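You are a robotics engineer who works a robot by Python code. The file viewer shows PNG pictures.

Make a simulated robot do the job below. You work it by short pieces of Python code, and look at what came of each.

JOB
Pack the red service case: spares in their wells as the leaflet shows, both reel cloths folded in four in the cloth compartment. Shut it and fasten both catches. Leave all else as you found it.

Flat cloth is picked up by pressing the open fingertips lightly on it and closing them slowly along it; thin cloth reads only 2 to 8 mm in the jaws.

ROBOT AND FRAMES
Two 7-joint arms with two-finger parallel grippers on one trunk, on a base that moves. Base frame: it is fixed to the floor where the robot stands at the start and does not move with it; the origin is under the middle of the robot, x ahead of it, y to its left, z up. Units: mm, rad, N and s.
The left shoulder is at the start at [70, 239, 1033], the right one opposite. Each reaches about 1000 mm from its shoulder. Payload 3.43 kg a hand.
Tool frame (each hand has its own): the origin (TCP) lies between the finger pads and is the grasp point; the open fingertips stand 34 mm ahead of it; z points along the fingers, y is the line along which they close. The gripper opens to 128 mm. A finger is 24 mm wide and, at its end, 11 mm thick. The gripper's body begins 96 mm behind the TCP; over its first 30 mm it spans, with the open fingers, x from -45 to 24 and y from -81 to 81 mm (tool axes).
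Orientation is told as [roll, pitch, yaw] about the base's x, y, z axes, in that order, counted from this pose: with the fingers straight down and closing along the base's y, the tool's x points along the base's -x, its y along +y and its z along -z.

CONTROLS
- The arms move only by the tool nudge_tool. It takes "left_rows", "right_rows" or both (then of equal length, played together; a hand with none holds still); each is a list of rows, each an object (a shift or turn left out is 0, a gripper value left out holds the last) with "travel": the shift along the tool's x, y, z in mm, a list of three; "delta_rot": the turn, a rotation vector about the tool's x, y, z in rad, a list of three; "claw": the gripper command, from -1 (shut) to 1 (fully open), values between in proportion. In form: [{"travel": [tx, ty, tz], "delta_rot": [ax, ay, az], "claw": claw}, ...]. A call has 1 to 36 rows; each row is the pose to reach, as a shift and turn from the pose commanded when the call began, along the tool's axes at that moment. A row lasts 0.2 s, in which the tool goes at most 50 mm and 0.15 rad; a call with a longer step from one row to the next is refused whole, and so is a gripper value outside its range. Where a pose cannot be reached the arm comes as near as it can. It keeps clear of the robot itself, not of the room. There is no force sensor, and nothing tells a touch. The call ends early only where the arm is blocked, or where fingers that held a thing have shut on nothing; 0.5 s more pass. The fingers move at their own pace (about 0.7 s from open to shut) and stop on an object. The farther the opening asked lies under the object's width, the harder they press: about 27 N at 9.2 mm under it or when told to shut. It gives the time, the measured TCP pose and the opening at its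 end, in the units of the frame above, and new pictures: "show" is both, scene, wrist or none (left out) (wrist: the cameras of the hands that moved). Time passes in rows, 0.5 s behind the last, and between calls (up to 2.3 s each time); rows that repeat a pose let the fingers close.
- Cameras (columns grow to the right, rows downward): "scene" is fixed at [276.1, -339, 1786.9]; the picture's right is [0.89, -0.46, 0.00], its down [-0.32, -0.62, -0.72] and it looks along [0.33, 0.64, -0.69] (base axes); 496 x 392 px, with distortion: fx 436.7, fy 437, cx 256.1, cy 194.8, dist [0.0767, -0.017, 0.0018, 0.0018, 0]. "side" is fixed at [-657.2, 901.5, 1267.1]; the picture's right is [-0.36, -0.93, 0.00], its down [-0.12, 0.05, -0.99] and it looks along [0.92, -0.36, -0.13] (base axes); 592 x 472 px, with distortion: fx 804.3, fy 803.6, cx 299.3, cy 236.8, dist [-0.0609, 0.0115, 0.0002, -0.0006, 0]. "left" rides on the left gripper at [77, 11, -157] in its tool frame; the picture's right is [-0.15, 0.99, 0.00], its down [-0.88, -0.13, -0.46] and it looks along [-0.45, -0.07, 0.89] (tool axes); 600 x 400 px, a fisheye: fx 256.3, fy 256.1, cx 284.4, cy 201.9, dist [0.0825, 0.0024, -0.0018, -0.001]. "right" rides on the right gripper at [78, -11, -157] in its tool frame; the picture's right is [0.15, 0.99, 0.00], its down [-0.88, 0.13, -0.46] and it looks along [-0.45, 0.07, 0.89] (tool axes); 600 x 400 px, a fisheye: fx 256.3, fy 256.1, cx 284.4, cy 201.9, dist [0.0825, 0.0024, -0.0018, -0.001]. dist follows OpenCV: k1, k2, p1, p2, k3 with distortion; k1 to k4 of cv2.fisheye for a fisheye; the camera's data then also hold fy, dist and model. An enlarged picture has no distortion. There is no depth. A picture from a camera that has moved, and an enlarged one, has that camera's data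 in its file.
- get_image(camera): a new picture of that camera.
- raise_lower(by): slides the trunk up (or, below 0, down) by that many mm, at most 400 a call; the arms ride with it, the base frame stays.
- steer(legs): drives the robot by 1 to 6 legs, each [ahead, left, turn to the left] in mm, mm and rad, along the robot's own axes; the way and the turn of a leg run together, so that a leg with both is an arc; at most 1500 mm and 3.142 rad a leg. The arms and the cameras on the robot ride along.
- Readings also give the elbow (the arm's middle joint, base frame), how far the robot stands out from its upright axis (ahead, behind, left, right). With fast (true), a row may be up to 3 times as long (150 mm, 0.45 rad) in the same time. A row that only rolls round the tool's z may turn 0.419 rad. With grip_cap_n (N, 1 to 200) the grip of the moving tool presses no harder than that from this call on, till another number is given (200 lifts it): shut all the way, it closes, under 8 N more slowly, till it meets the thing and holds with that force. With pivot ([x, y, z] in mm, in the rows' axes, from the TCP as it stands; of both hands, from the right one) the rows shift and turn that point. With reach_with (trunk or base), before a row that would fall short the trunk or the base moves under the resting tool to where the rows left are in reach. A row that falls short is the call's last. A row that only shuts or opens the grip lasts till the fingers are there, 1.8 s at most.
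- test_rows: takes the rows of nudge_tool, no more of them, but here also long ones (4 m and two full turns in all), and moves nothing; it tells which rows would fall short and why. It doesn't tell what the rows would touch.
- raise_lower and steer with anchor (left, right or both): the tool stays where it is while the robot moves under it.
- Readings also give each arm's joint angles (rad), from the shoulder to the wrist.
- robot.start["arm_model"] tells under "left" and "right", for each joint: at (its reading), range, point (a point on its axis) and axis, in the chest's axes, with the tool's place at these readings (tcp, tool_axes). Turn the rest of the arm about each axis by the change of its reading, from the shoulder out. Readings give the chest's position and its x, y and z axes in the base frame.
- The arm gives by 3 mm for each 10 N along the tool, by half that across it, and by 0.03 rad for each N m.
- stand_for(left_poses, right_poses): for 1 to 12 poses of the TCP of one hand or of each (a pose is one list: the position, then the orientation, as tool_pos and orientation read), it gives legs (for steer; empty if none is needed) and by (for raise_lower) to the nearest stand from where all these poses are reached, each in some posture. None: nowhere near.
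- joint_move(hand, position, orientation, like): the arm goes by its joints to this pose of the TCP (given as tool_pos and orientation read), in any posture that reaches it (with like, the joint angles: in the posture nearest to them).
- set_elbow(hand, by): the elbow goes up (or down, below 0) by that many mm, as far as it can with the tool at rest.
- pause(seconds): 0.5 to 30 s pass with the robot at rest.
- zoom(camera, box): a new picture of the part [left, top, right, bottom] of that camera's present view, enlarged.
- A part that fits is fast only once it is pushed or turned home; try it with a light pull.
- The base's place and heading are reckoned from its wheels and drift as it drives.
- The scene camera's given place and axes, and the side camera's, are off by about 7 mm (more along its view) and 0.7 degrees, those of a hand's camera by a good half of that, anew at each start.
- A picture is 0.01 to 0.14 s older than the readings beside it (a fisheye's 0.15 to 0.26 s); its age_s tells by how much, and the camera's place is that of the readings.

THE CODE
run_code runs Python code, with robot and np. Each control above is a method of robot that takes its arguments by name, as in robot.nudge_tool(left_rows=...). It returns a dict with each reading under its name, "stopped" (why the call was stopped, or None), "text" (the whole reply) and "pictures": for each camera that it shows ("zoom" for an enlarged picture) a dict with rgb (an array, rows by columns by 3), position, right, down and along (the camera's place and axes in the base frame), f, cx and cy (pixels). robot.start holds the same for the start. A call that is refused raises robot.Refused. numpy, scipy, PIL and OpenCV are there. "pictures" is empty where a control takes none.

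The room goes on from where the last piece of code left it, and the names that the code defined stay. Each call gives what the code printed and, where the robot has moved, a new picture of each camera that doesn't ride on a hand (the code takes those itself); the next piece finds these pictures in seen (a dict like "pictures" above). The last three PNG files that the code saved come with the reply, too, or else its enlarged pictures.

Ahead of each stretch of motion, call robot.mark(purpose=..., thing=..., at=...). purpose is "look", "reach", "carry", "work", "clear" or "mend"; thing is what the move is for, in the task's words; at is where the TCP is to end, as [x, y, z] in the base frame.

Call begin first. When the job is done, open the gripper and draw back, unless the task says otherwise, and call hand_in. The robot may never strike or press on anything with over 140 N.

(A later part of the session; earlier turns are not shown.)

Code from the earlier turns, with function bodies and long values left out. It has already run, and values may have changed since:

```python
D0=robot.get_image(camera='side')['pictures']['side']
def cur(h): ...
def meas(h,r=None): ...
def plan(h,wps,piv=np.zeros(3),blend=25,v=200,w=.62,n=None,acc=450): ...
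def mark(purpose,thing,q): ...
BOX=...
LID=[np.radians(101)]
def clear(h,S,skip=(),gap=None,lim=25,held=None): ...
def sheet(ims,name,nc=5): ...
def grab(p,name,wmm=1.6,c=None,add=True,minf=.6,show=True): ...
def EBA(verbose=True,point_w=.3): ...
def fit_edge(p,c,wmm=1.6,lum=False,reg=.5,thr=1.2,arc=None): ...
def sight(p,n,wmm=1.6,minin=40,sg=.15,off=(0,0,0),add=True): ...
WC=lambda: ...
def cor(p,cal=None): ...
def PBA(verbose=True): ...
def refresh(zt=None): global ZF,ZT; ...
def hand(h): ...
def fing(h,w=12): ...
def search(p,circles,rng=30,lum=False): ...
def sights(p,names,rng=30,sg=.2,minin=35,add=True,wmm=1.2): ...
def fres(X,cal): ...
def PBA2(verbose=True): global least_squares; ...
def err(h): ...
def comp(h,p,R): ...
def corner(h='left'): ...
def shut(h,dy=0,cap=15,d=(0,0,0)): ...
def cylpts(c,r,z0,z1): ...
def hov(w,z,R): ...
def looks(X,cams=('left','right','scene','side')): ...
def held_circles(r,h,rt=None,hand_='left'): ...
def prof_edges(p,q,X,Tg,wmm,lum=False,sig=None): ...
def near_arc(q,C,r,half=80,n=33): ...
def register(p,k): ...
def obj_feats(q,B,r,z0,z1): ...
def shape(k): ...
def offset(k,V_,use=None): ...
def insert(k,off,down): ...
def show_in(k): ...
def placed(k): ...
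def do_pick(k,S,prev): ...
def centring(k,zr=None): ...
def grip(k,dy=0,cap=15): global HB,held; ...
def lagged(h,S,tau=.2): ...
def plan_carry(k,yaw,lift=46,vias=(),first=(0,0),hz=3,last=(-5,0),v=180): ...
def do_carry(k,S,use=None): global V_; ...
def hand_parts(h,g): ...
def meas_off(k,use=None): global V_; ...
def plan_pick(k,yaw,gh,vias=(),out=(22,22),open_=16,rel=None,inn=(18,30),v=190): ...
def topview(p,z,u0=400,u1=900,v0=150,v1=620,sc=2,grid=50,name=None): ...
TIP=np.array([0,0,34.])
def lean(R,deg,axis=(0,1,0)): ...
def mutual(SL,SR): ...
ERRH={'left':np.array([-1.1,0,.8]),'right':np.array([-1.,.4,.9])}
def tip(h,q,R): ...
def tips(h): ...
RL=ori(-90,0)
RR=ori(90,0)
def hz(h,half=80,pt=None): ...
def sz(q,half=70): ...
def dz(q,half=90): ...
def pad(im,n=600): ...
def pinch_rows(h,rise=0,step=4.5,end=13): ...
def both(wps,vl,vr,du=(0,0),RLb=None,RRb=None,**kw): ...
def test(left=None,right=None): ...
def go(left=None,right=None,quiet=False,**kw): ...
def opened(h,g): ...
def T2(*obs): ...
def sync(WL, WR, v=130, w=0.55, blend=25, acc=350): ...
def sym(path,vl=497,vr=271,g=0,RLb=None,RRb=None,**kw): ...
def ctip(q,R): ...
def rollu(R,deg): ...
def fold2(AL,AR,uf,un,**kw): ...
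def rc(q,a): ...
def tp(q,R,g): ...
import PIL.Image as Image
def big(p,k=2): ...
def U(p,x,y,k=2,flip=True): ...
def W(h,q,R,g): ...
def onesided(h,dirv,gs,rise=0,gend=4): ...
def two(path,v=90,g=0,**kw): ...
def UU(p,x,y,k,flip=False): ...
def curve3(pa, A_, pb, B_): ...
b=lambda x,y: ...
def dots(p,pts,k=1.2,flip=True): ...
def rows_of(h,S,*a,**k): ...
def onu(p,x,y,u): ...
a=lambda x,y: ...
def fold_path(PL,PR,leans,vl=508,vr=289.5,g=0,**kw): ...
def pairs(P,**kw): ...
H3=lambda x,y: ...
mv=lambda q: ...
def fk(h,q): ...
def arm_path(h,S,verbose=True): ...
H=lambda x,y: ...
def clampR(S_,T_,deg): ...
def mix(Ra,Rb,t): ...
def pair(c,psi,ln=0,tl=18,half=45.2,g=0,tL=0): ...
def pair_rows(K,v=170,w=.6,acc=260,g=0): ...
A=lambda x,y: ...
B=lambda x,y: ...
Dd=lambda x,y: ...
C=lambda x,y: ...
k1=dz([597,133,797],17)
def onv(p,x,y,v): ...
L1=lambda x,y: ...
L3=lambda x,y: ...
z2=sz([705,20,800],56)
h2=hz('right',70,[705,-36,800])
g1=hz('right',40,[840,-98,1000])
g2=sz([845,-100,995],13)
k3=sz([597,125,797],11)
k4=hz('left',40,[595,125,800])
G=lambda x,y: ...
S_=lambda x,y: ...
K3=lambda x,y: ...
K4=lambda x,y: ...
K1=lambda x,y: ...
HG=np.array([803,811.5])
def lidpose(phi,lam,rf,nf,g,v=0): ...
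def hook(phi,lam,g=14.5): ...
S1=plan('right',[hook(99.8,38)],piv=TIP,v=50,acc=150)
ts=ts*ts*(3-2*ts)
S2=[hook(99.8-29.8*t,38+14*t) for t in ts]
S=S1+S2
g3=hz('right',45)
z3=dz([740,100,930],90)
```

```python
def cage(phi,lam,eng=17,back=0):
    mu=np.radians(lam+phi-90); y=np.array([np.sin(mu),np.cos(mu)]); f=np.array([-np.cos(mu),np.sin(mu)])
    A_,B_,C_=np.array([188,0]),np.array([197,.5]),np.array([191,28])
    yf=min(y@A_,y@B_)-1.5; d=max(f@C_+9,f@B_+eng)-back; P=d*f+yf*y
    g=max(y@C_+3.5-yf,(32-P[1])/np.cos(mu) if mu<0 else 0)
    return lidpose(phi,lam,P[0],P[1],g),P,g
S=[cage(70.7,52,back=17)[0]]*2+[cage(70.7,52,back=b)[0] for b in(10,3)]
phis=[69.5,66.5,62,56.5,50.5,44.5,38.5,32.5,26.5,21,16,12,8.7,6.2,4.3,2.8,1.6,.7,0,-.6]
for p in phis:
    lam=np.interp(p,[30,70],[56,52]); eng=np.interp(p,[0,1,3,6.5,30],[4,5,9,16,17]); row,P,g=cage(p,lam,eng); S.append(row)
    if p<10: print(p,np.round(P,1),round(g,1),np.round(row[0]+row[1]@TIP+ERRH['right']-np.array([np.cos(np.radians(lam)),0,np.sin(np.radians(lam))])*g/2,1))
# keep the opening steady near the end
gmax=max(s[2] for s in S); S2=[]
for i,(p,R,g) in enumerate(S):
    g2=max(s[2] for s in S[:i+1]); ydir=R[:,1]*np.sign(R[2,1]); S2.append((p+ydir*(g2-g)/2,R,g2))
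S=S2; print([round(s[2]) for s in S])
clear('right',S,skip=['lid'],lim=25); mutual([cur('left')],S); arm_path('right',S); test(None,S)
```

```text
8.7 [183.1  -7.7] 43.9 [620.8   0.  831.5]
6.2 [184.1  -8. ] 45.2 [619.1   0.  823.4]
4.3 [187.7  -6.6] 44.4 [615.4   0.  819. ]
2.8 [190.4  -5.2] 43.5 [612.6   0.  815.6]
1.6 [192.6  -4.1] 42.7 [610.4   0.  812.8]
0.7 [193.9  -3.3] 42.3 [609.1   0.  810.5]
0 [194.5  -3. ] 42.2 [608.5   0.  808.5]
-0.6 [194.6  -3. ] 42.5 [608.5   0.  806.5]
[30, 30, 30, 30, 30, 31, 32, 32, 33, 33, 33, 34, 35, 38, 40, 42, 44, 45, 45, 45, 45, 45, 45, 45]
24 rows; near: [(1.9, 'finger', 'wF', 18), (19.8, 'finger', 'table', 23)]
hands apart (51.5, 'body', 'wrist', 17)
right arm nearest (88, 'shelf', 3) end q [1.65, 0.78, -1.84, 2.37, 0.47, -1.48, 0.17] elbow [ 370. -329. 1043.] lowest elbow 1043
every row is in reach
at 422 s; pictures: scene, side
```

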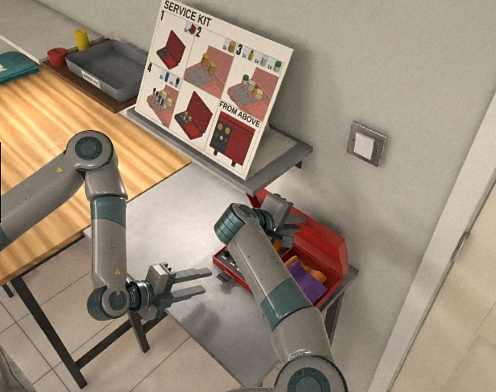

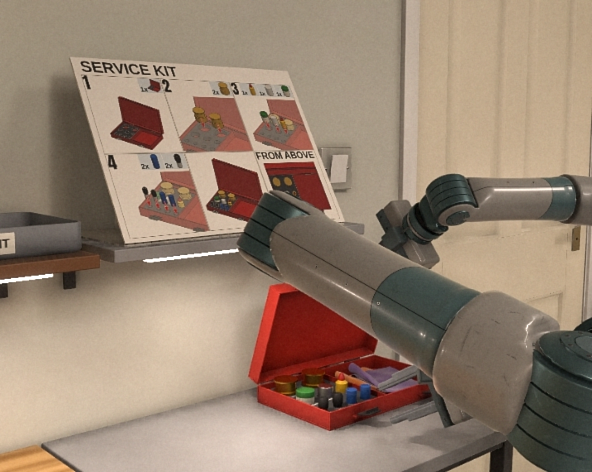

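```python
S=[cage(70.7,52,back=b)[0] for b in(17,16,10,3)]
for p in phis: S.append(cage(p,np.interp(p,[30,70],[56,52]),np.interp(p,[0,1,3,6.5,10],[4,5,7.5,13,17]))[0])
S2=[]
for i,(p,R,g) in enumerate(S):
    g2=min(x for x in(31,34,38,42,45.5) if x>=max(s[2] for s in S[:i+1])-.3); ydir=R[:,1]*np.sign(R[2,1]); S2.append((p+ydir*(g2-g)/2,R,g2))
S=S2; print(np.round(S[0][0]-cur('right')[0],1),[round(s[2]) for s in S]); clear('right',S,skip=['lid'],lim=25); test(None,S)
mark('work','lid of the service case',S[-1][0]); r=go(None,S); LID[0]=0.
```

```text
[12.4  0.   7.3] [31, 31, 31, 31, 31, 31, 34, 34, 34, 34, 34, 34, 38, 38, 42, 46, 46, 46, 46, 46, 46, 46, 46, 46]
24 rows; near: [(2.9, 'finger', 'wF', 21), (19.8, 'finger', 'table', 23)]
every row is in reach
right tcp [592.7   0.2 844.3] err [-0.3 -0.7  0.4] rot err mrad [ 0.   1.4 -3.5] gap 45.0 elbow [ 367.8 -329.3 1043. ] q [1.646, 0.785, -1.829, 2.379, 0.475, -1.491, 0.162]
at 428 s; pictures: scene, side
```

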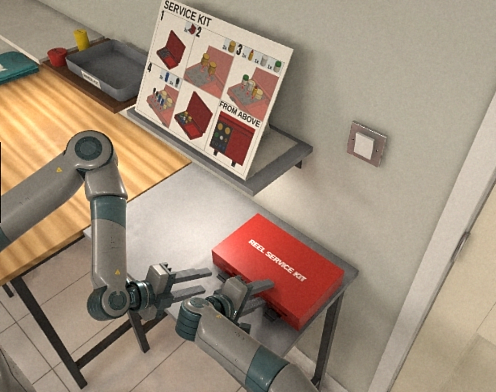

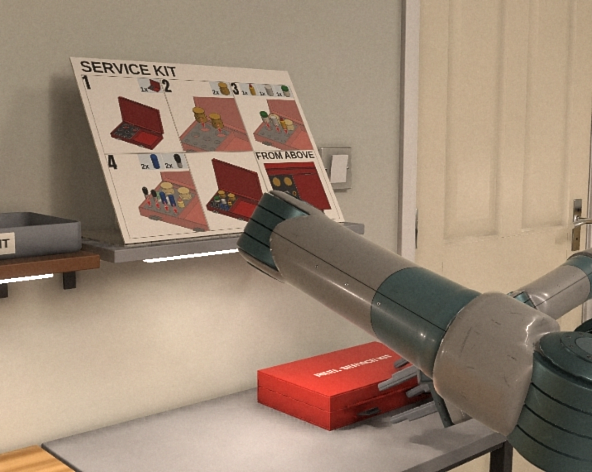

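```python
g3=hz('right',60,[607,-35,812]); g4=hz('left',50,[607,140,812]); sheet([big(g4,1.2)[::-1,::-1],big(g3,1.2)[::-1,::-1]],'a.png',2)
z3=dz([640,170,812],45); Image.fromarray(big(z3,1.6)).save('b.png')
```

```text
at 428 s; pictures: a.png, b.png
```

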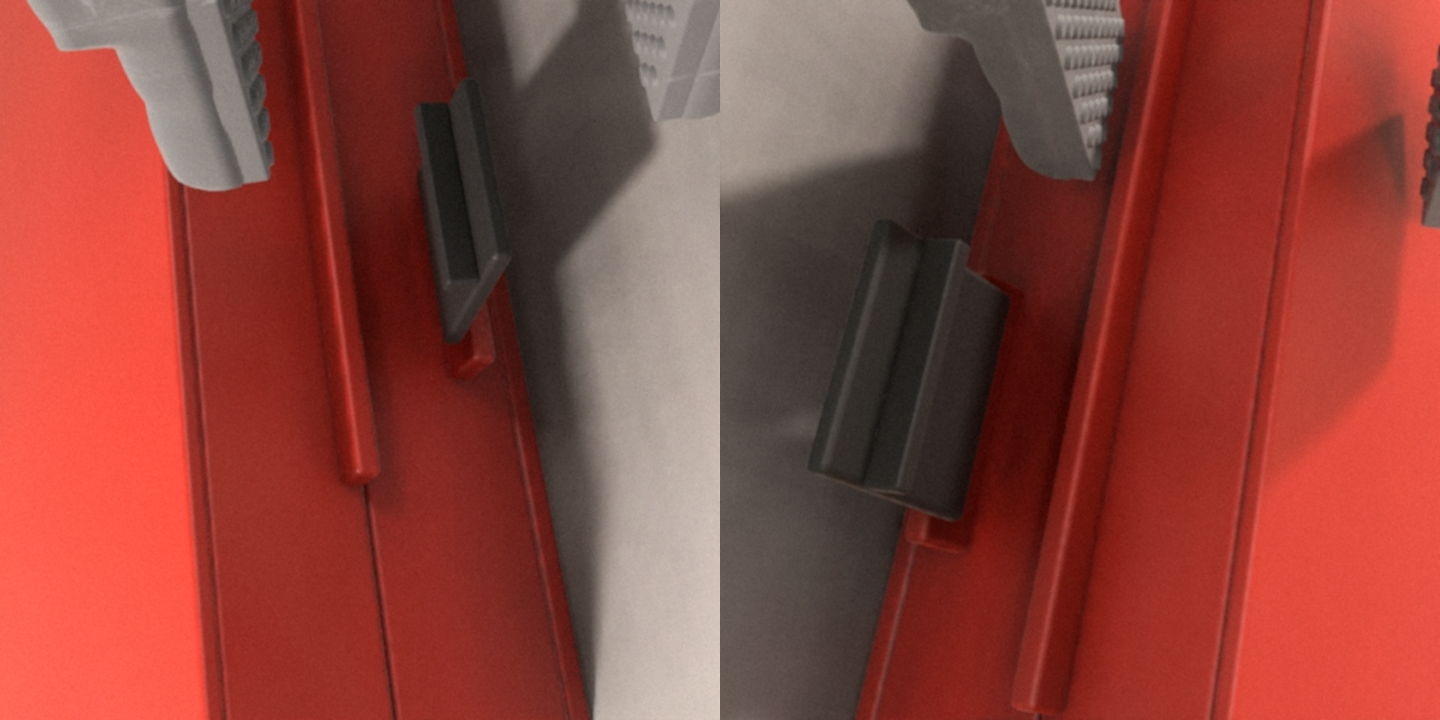

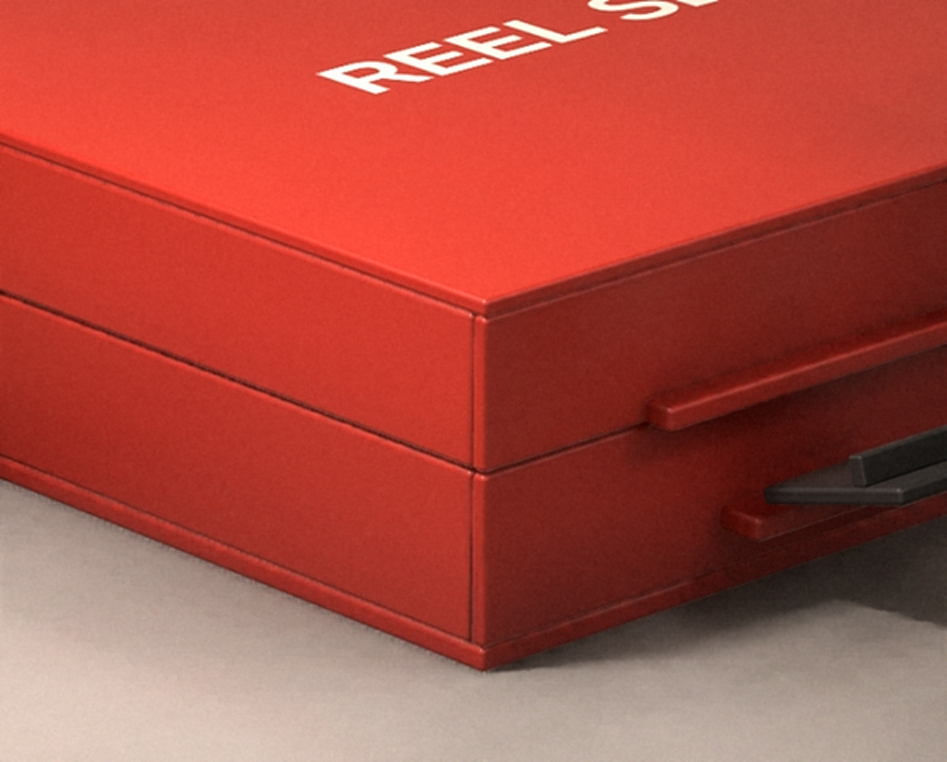

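```python
G=lambda x,y:U(g3,x-720,y,1.2,True)
print('right catch tip',onu(g3,*G(880,222)[1:],574.8),onu(g3,*G(811,463)[1:],574.8))
ERRH['left']=np.array([2.0,1.0,-1.7]); ERRH['right']=np.array([0.1,-.7,.3])
XC=np.array([604.1,796.7]); VL,VR=126.3,-47.3
def fp(h,u,z,v,lam=43,g=72):
    l=np.radians(lam); return W(h,[u+np.cos(l)*g/2,v,z+np.sin(l)*g/2],lean(RL if h=='left' else RR,lam),g)
def arc(th,push=0):
    t=np.radians(th); return XC+24*np.array([-np.cos(t),np.sin(t)])+1.2*np.array([-np.sin(t),-np.cos(t)])+[push,0]
WR=[fp('right',592,805,0,53,52),fp('right',562,798,-8,44,70),fp('right',562,795.5,VR),fp('right',574,795,VR)]
WL=[fp('left',545,803,130,50,62),fp('left',562,795.5,VL),fp('left',574,795,VL)]
SR=plan('right',WR,piv=TIP,v=110,blend=[8,9,6],acc=300); SL=plan('left',WL,piv=TIP,v=110,blend=[12,6],acc=300,n=len(SR))
A_=[arc(t) for t in(0,16,34,52,68,80,87)]+[arc(90,.8),arc(90,1.8)]
SR+=[fp('right',*p,VR) for p in A_]; SL+=[fp('left',*p,VL) for p in A_]
BOX['cR']=((574,-62,802),(604,-33,809)); clear('right',SR[:-9],lim=15); BOX.pop('cR'); clear('right',SR[-9:],lim=15); clear('left',SL,lim=15); mutual(SL,SR); arm_path('left',SL); arm_path('right',SR); test(SL,SR)
print([np.round(s[0]+s[1]@TIP-s[1][:,1]*np.sign(s[1][2,1])*s[2]/2,0).tolist() for s in SR])
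```

```text
right catch tip [575. -31. 804.] [575. -59. 804.]
6 rows; near: [(3.8, 'finger', 'lid', 5), (5.1, 'finger', 'cR', 5), (10.1, 'finger', 'table', 5), (10.5, 'finger', 'wF', 0)]
9 rows; near: [(4.3, 'finger', 'lid', 0), (10.6, 'finger', 'table', 0), (12.5, 'finger', 'wF', 8)]
15 rows; near: [(5.8, 'finger', 'lid', 5), (12.1, 'finger', 'table', 5)]
hands apart (39.6, 'wrist', 'wrist', 2)
left arm nearest (122, 'shelf', 0) end q [1.9, 0.11, -1.88, 1.91, 1.05, -1.4, 0.34] elbow [ 458.  445. 1155.] lowest elbow 1138
right arm nearest (162, 'table', 0) end q [1.77, 0.89, -1.78, 2.23, 0.89, -1.32, -0.1] elbow [ 333. -363. 1078.] lowest elbow 1043
every row is in reach
[[602.0, 1.0, 805.0], [581.0, -2.0, 802.0], [562.0, -14.0, 797.0], [562.0, -35.0, 796.0], [569.0, -47.0, 795.0], [574.0, -47.0, 795.0], [580.0, -47.0, 795.0], [581.0, -47.0, 802.0], [583.0, -47.0, 809.0], [588.0, -47.0, 815.0], [594.0, -47.0, 818.0], [599.0, -47.0, 820.0], [602.0, -47.0, 820.0], [604.0, -47.0, 820.0], [605.0, -47.0, 820.0]]
at 428 s; pictures: scene, side
```

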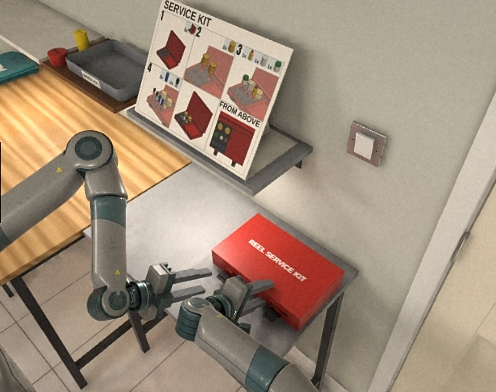

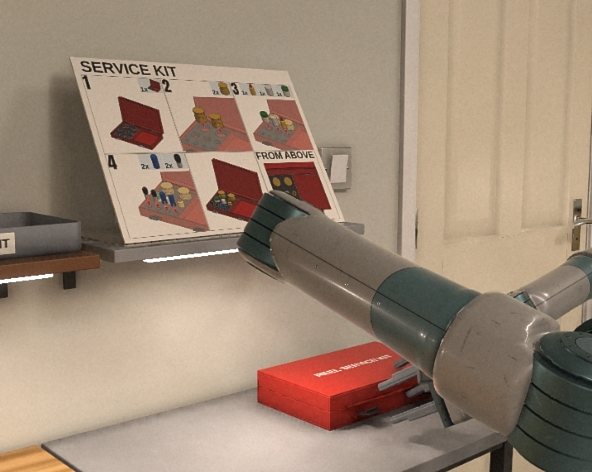

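```python
print(cur('left')); print(cur('right'))
for a,b in zip(SL,SR): print(np.round(a[0],1), a[2] if len(a)>2 else None, np.round(b[0],1), b[2] if len(b)>2 else None)
```

```text
(array([503.6, 138.5, 853.8]), array([[ 0.1,  0.5,  0.9],
       [ 1. , -0. , -0.1],
       [-0.1,  0.9, -0.5]]), 44.0)
(array([593. ,   0.9, 843.9]), array([[-0. , -0.6,  0.8],
       [-1. ,  0. ,  0. ],
       [-0. , -0.8, -0.6]]), 45.5)
[507.6 137.4 853.5] 46.164321283792 [587.7   0.8 844.8] 48.24143910613878
[519.4 134.  852.3] 52.638704719498506 [574.3  -2.2 846.2] 58.44025678090015
[537.1 129.4 850.2] 61.63013787478147 [563.8 -14.1 846.1] 70.22201220632451
[556.2 126.3 847.6] 69.38467225748286 [564.6 -34.9 845.2] 71.40460817899265
[570.4 125.3 846.3] 72.0 [571.6 -46.6 844.3] 72.0
[575.1 125.3 846.1] 72.0 [577.  -46.6 844.1] 72.0
[581.2 125.3 846.6] 72.0 [583.1 -46.6 844.6] 72.0
[581.8 125.3 853.3] 72.0 [583.7 -46.6 851.3] 72.0
[584.7 125.3 860.2] 72.0 [586.6 -46.6 858.2] 72.0
[589.5 125.3 866. ] 72.0 [591.4 -46.6 864. ] 72.0
[595.1 125.3 869.6] 72.0 [597.  -46.6 867.6] 72.0
[599.9 125.3 871.2] 72.0 [601.8 -46.6 869.2] 72.0
[602.8 125.3 871.7] 72.0 [604.7 -46.6 869.7] 72.0
[604.8 125.3 871.8] 72.0 [606.7 -46.6 869.8] 72.0
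[605.8 125.3 871.8] 72.0 [607.7 -46.6 869.8] 72.0
at 428 s; pictures: none, as the robot has not moved
```

```python
a=hz('left',70,[595,126,797]); b=hz('right',90,[595,-45,797]); c=dz([600,40,800],70)
print(a['rgb'].shape,b['rgb'].shape,c['rgb'].shape)
Image.fromarray(a['rgb']).save('a.png');Image.fromarray(b['rgb']).save('b.png');Image.fromarray(c['rgb']).save('c.png')
test(SL,SR); mutual(SL,SR)
```

```text
(600, 600, 3) (600, 600, 3) (476, 592, 3)
every row is in reach
hands apart (39.6, 'wrist', 'wrist', 2)
at 428 s; pictures: scene, side, a.png, b.png, c.png
```

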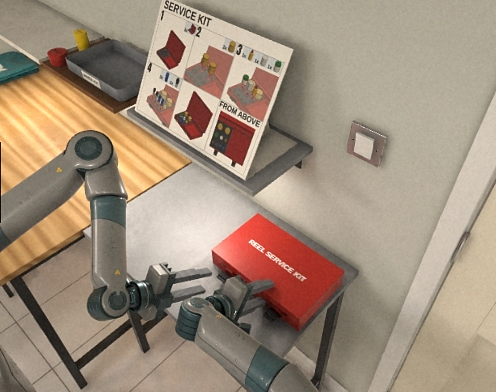

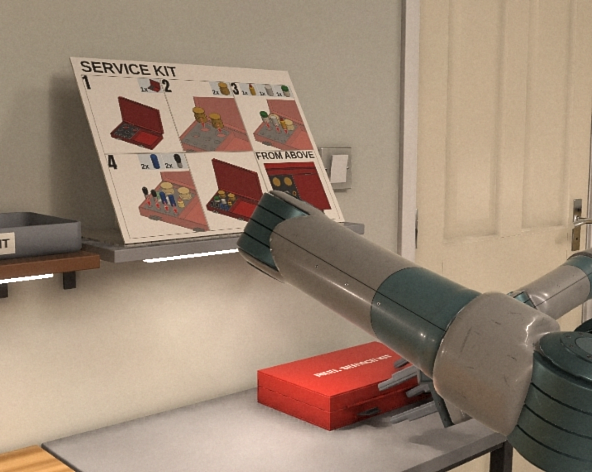

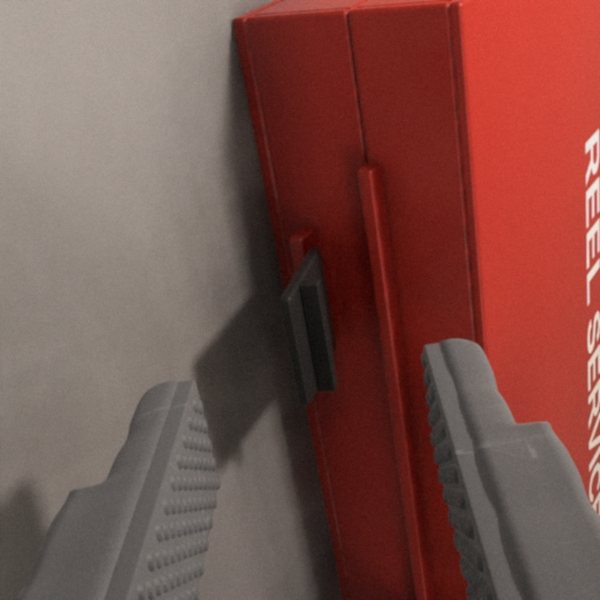

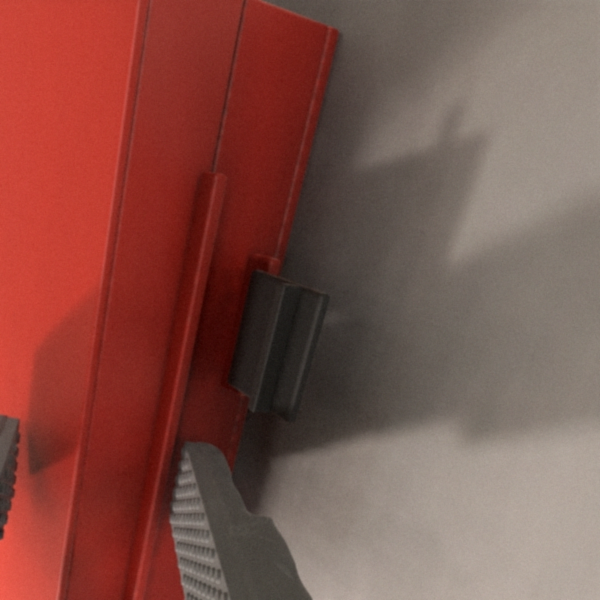

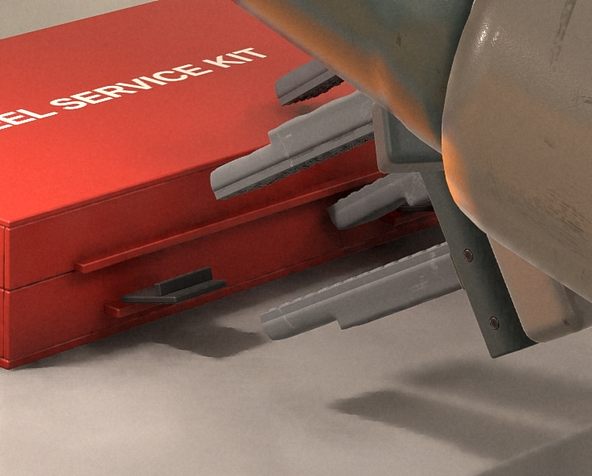

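```python
mark('work','catches of the service case',SR[-1][0])
r=go(SL,SR)
print(r['stopped']); print(meas('left')[0],cur('left')[0],meas('right')[0],cur('right')[0])
```

```text
left tcp [606.8 126.9 870.4] err [ 0.9  1.6 -1.4] rot err mrad [5.  8.5 3.1] gap 73.1 elbow [ 457.6  447.5 1154. ] q [1.894, 0.113, -1.874, 1.911, 1.054, -1.415, 0.34]
right tcp [606.8 -47.3 870.8] err [-1.  -0.7  1. ] rot err mrad [ 2.   5.5 -0.5] gap 70.6 elbow [ 330.  -362.8 1083. ] q [1.787, 0.895, -1.784, 2.244, 0.902, -1.318, -0.103]
None
[606.8 126.9 870.4] [605.8 125.3 871.8] [606.8 -47.3 870.8] [607.7 -46.6 869.8]
at 431 s; pictures: scene, side
```

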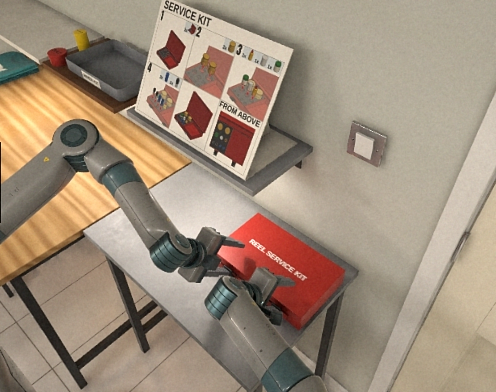

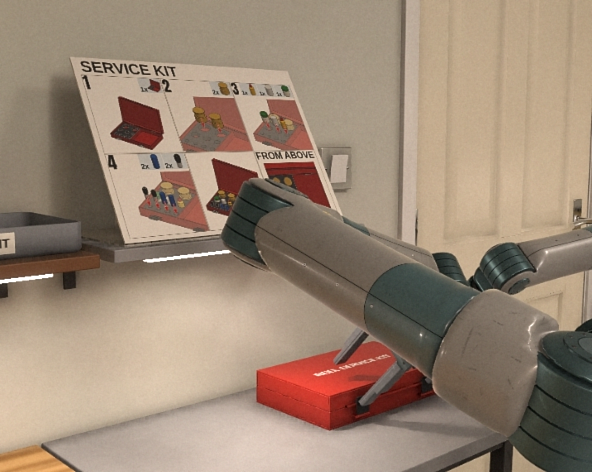

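```python
a=hz('left',45,[605,126,815]); b=hz('right',45,[605,-45,815]); c=dz([604,126,812],30)
Image.fromarray(a['rgb']).save('a.png');Image.fromarray(b['rgb']).save('b.png');Image.fromarray(c['rgb']).save('c.png')
```

```text
at 431 s; pictures: a.png, b.png, c.png
```

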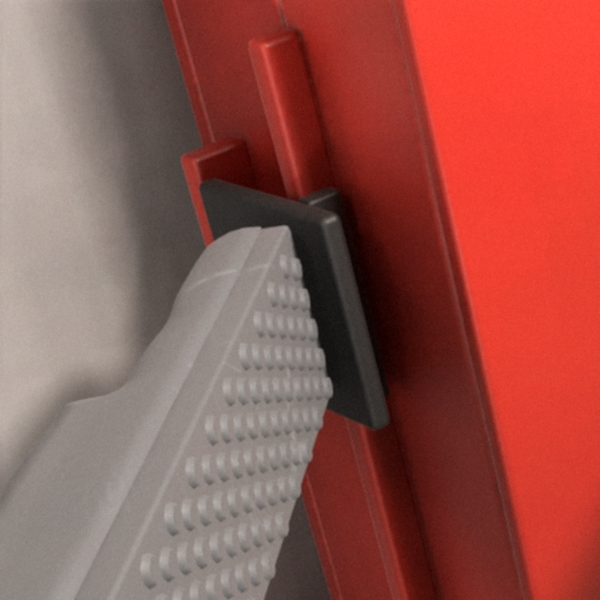

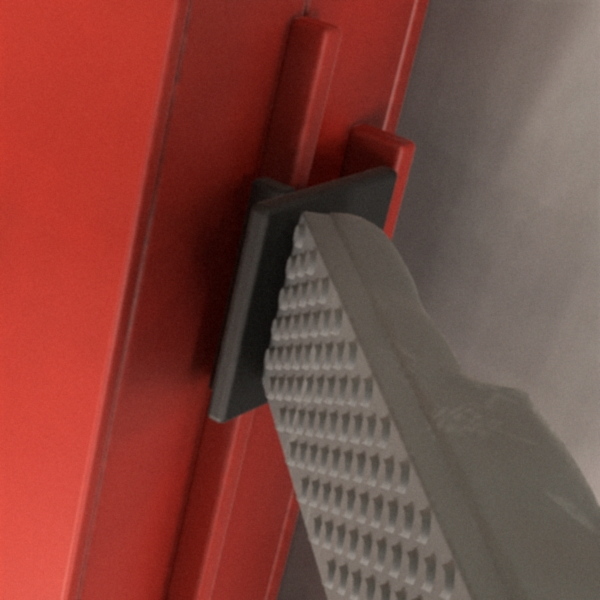

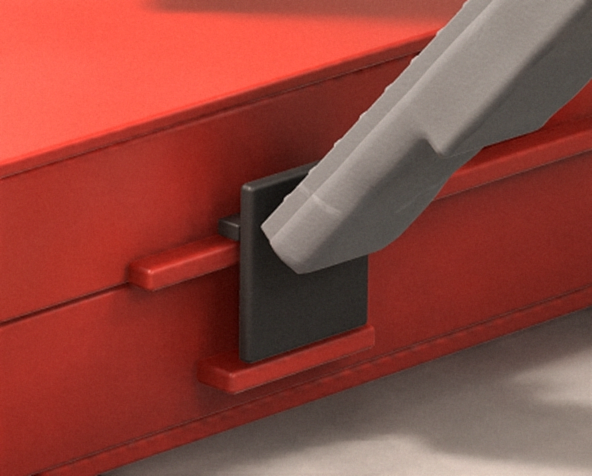

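```python
for v in (140,141,142):
    p0=onv(a,201,186,v); p1=onv(a,327,219,v); print('L',v,p0,p1,np.degrees(np.arctan2(p0[0]-p1[0],p1[2]-p0[2])), np.linalg.norm(p1-p0))
for v in (-59,-60,-61):
    p0=onv(b,396,172,v); p1=onv(b,267,211,v); print('R',v,p0,p1,np.degrees(np.arctan2(p0[0]-p1[0],p1[2]-p0[2])), np.linalg.norm(p1-p0))
print(T2((a,201,186),(c,245,361))); print(T2((a,327,219),(c,247,188)))
a2=hz('left',18,[606,141,818]); b2=hz('right',18,[606,-60,818]); 
Image.fromarray(a2['rgb']).save('a.png');Image.fromarray(b2['rgb']).save('b.png')
```

```text
L 140 [603.8 140.  795.3] [604.8 140.  824.9] -1.934932309552768 29.616887074775455
L 141 [602.3 141.  798.4] [603.3 141.  827.5] -1.968152642762015 29.117177060972125
L 142 [600.9 142.  801.4] [601.8 142.  830.1] -1.7961431524956777 28.714108030722503
R -59 [607.3 -59.  791.7] [607.3 -59.  823.3] 0.0 31.59999999999991
R -60 [605.9 -60.  794.7] [605.9 -60.  825.8] 0.0 31.09999999999991
R -61 [604.4 -61.  797.7] [604.4 -61.  828.3] 0.0 30.59999999999991
(array([603.7, 140.1, 795.5]), [0.0, 0.0])
(array([603.9, 140.3, 826.1]), [0.3, 0.3])
at 431 s; pictures: a.png, b.png
```

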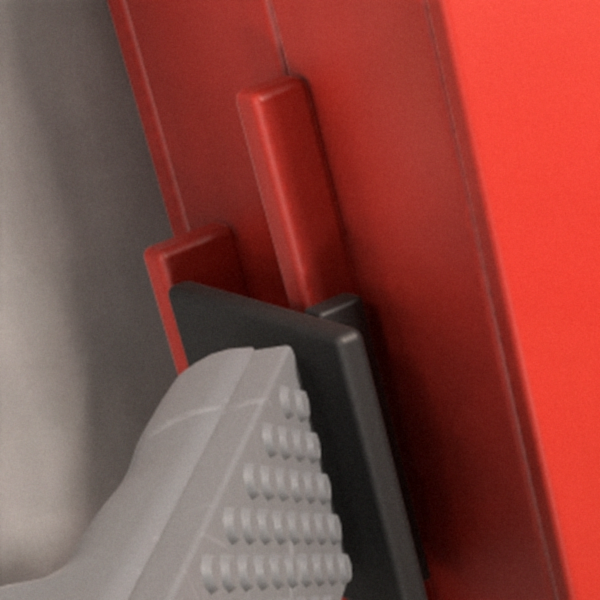

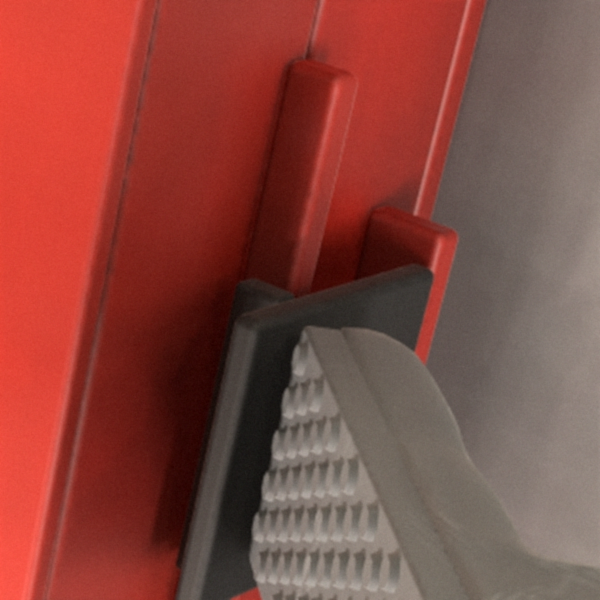

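```python
def retreat(lam=32,u=535,z=915,dv=35):
    wl=[fp('left',588,828,VL,43,80), W('left',[u,VL+dv,z],lean(RL,lam),128)]
    wr=[fp('right',588,828,VR,43,80), W('right',[u,VR-dv,z],lean(RR,lam),128)]
    A=plan('left',wl,piv=TIP,v=160,blend=15); B=plan('right',wr,piv=TIP,v=160,blend=15)
    n=max(len(A),len(B))
    return plan('left',wl,piv=TIP,v=160,blend=15,n=n), plan('right',wr,piv=TIP,v=160,blend=15,n=n)
SL,SR=retreat()
for a_,b_ in zip(SL,SR): print(np.round(a_[0],1),round(a_[2]),np.round(b_[0],1),round(b_[2]))
clear('left',SL); clear('right',SR); mutual(SL,SR)
try: test(SL,SR)
except Exception as e: print(e)
print(arm_path('left',SL)); print(arm_path('right',SR))
```

```text
[599.5 125.3 876.5] 76 [601.4 -46.6 874.5] 76
[581.4 130.1 890.6] 87 [583.3 -51.4 888.6] 87
[559.7 140.  908.7] 100 [561.6 -61.3 906.7] 100
[537.9 149.9 926.7] 114 [539.8 -71.2 924.7] 114
[520.8 157.7 940.8] 124 [522.7 -79.  938.8] 124
[515.  160.3 945.5] 128 [516.9 -81.6 943.5] 128
6 rows; near: [(15.0, 'finger', 'lid', 0), (23.0, 'finger', 'wF', 0)]
6 rows; near: [(13.1, 'finger', 'lid', 0), (20.3, 'finger', 'wF', 0)]
hands apart (59.9, 'wrist', 'wrist', 0)
every row is in reach
left arm nearest (132, 'shelf', 0) end q [2.03, 0.22, -1.7, 2.08, 1.41, -1.49, 0.3] elbow [ 431.  490. 1211.] lowest elbow 1157
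[(array([ 1.9,  0.1, -1.9,  1.9,  1.1, -1.4,  0.4]), array([ 456.4,  445.3, 1157.2])), (array([ 1.9,  0.1, -1.8,  2. ,  1.1, -1.4,  0.4]), array([ 452. ,  451.5, 1169.3])), (array([ 2. ,  0.2, -1.8,  2. ,  1.2, -1.5,  0.3]), array([ 445.6,  464.3, 1184. ])), (array([ 2. ,  0.2, -1.8,  2. ,  1.3, -1.5,  0.3]), array([ 438.6,  476.8, 1197.8])), (array([ 2. ,  0.2, -1.7,  2.1,  1.4, -1.5,  0.3]), array([ 432.8,  486.4, 1208. ])), (array([ 2. ,  0.2, -1.7,  2.1,  1.4, -1.5,  0.3]), array([ 430.7,  489.6, 1211.3]))]
right arm nearest (203, 'shelf', 0) end q [2.0, 1.02, -1.7, 2.34, 1.36, -1.45, -0.24] elbow [ 274. -398. 1127.] lowest elbow 1083
[(array([ 1.8,  0.9, -1.8,  2.3,  0.9, -1.3, -0.1]), array([ 330.6, -364.5, 1082.7])), (array([ 1.8,  0.9, -1.8,  2.3,  1. , -1.4, -0.1]), array([ 320.7, -371.4, 1092.5])), (array([ 1.9,  0.9, -1.7,  2.3,  1.1, -1.4, -0.1]), array([ 305.5, -381. , 1105.3])), (array([ 1.9,  1. , -1.7,  2.3,  1.2, -1.4, -0.2]), array([ 290.1, -389.8, 1116.7])), (array([ 2. ,  1. , -1.7,  2.3,  1.3, -1.4, -0.2]), array([ 278. , -396.2, 1124.4])), (array([ 2. ,  1. , -1.7,  2.3,  1.4, -1.4, -0.2]), array([ 273.9, -398.2, 1126.8]))]
at 431 s; pictures: scene, side
```

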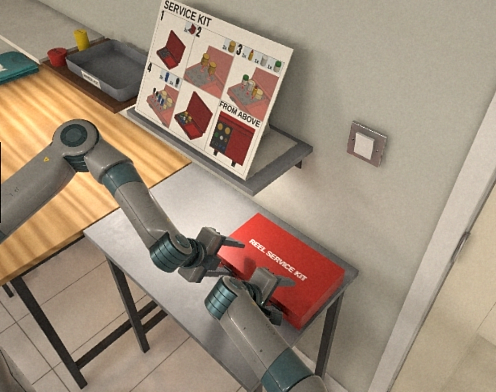

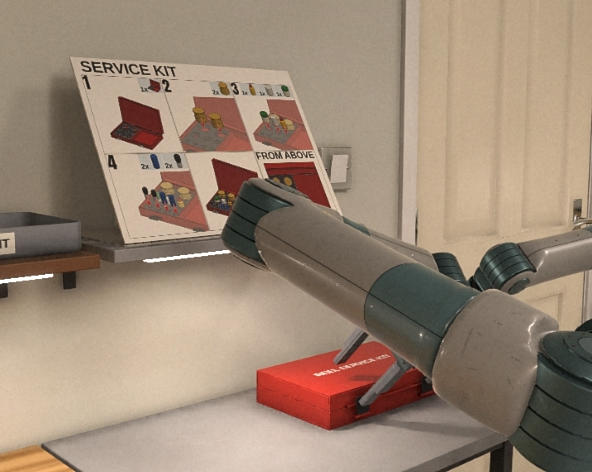

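```python
SL,SR=retreat(lam=30,u=535,z=935,dv=35)
clear('left',SL); clear('right',SR); mutual(SL,SR); test(SL,SR)
mark('clear','catches of the service case',SR[-1][0])
r=go(SL,SR); print(r['stopped'])
```

```text
7 rows; near: [(13.8, 'finger', 'lid', 0), (21.8, 'finger', 'wF', 0)]
7 rows; near: [(11.9, 'finger', 'lid', 0), (19.0, 'finger', 'wF', 0)]
hands apart (59.9, 'wrist', 'wrist', 0)
every row is in reach
left tcp [518.3 161.2 964.5] err [ 2.3  0.9 -1.6] rot err mrad [2.  1.6 0.1] gap 128.2 elbow [ 425.9  495.4 1221. ] q [2.054, 0.229, -1.672, 2.035, 1.485, -1.494, 0.246]
right tcp [517.8 -82.2 964.4] err [-0.1 -0.6  0.3] rot err mrad [ 2.  -3.4  1.5] gap 128.2 elbow [ 270.4 -394.3 1140. ] q [2.049, 1.012, -1.679, 2.304, 1.449, -1.471, -0.279]
None
at 433 s; pictures: scene, side
```

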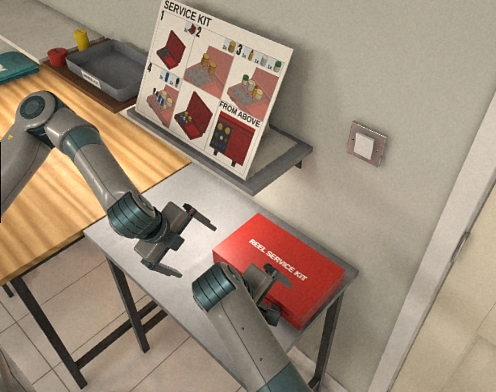

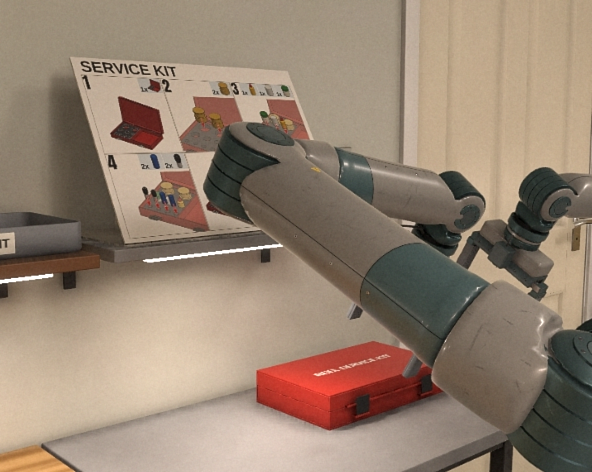

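```python
a=hz('left',45,[605,126,812]); b=hz('right',45,[605,-45,812]); c=dz([604,50,810],65)
Image.fromarray(a['rgb']).save('a.png');Image.fromarray(b['rgb']).save('b.png');Image.fromarray(c['rgb']).save('c.png')
```

```text
at 433 s; pictures: a.png, b.png, c.png
```

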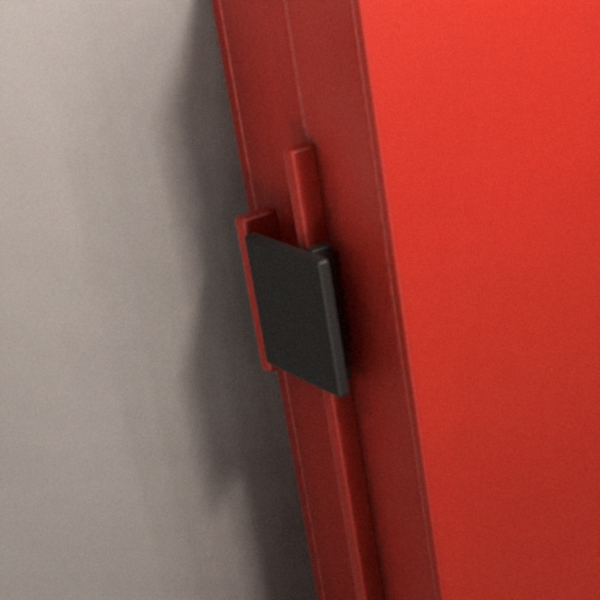

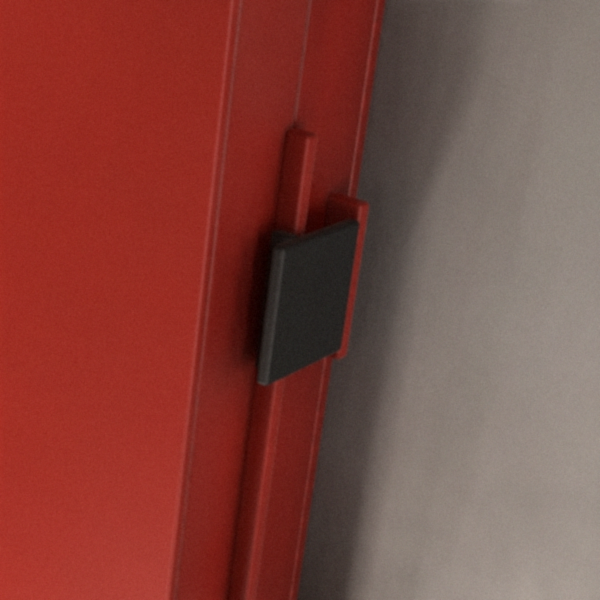

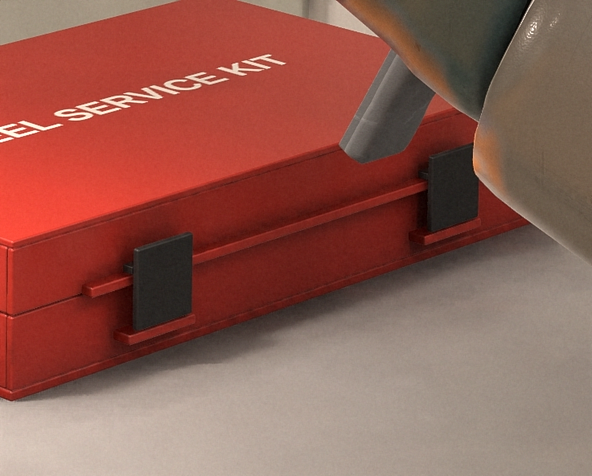

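```python
s1=robot.get_image(camera='scene')['pictures']['scene']; d1=robot.get_image(camera='side')['pictures']['side']
s0=robot.start['pictures']['scene']; d0=robot.start['pictures'].get('side',D0)
sheet([big(s0,1.6),big(s1,1.6)],'a.png',2); sheet([big(d0,1.3),big(d1,1.3)],'b.png',2)
z=dz([700,120,810],80); Image.fromarray(z['rgb']).save('c.png')
```

```text
at 433 s; pictures: a.png, b.png, c.png
```

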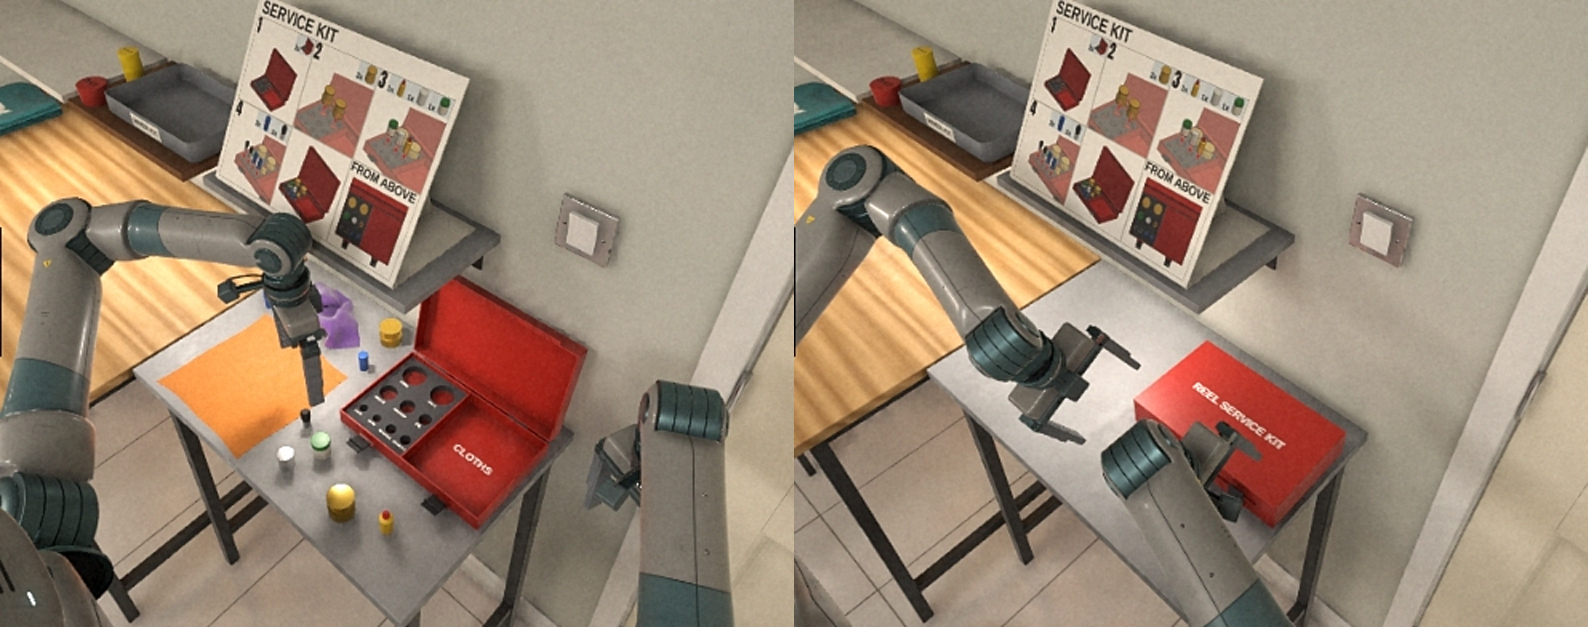

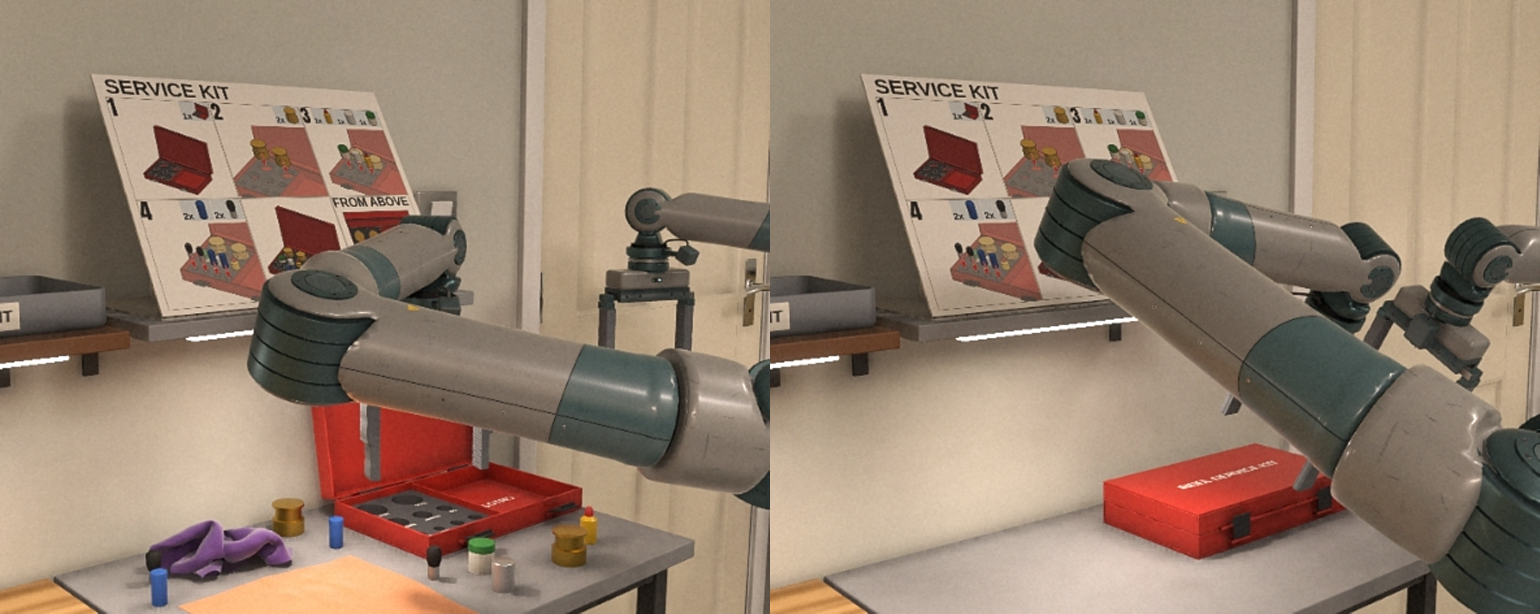

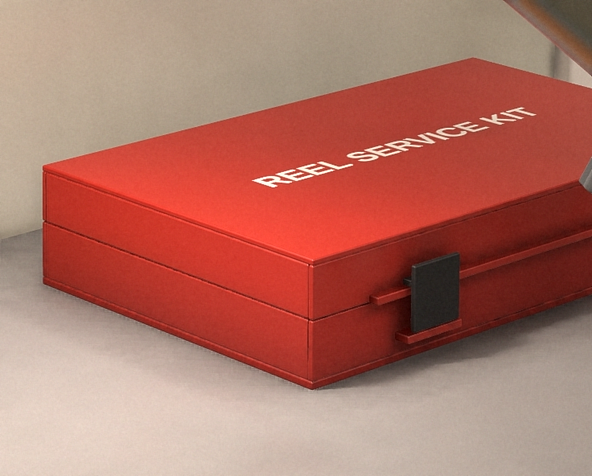

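Request:
hand_in()

```text
Handed in.
```

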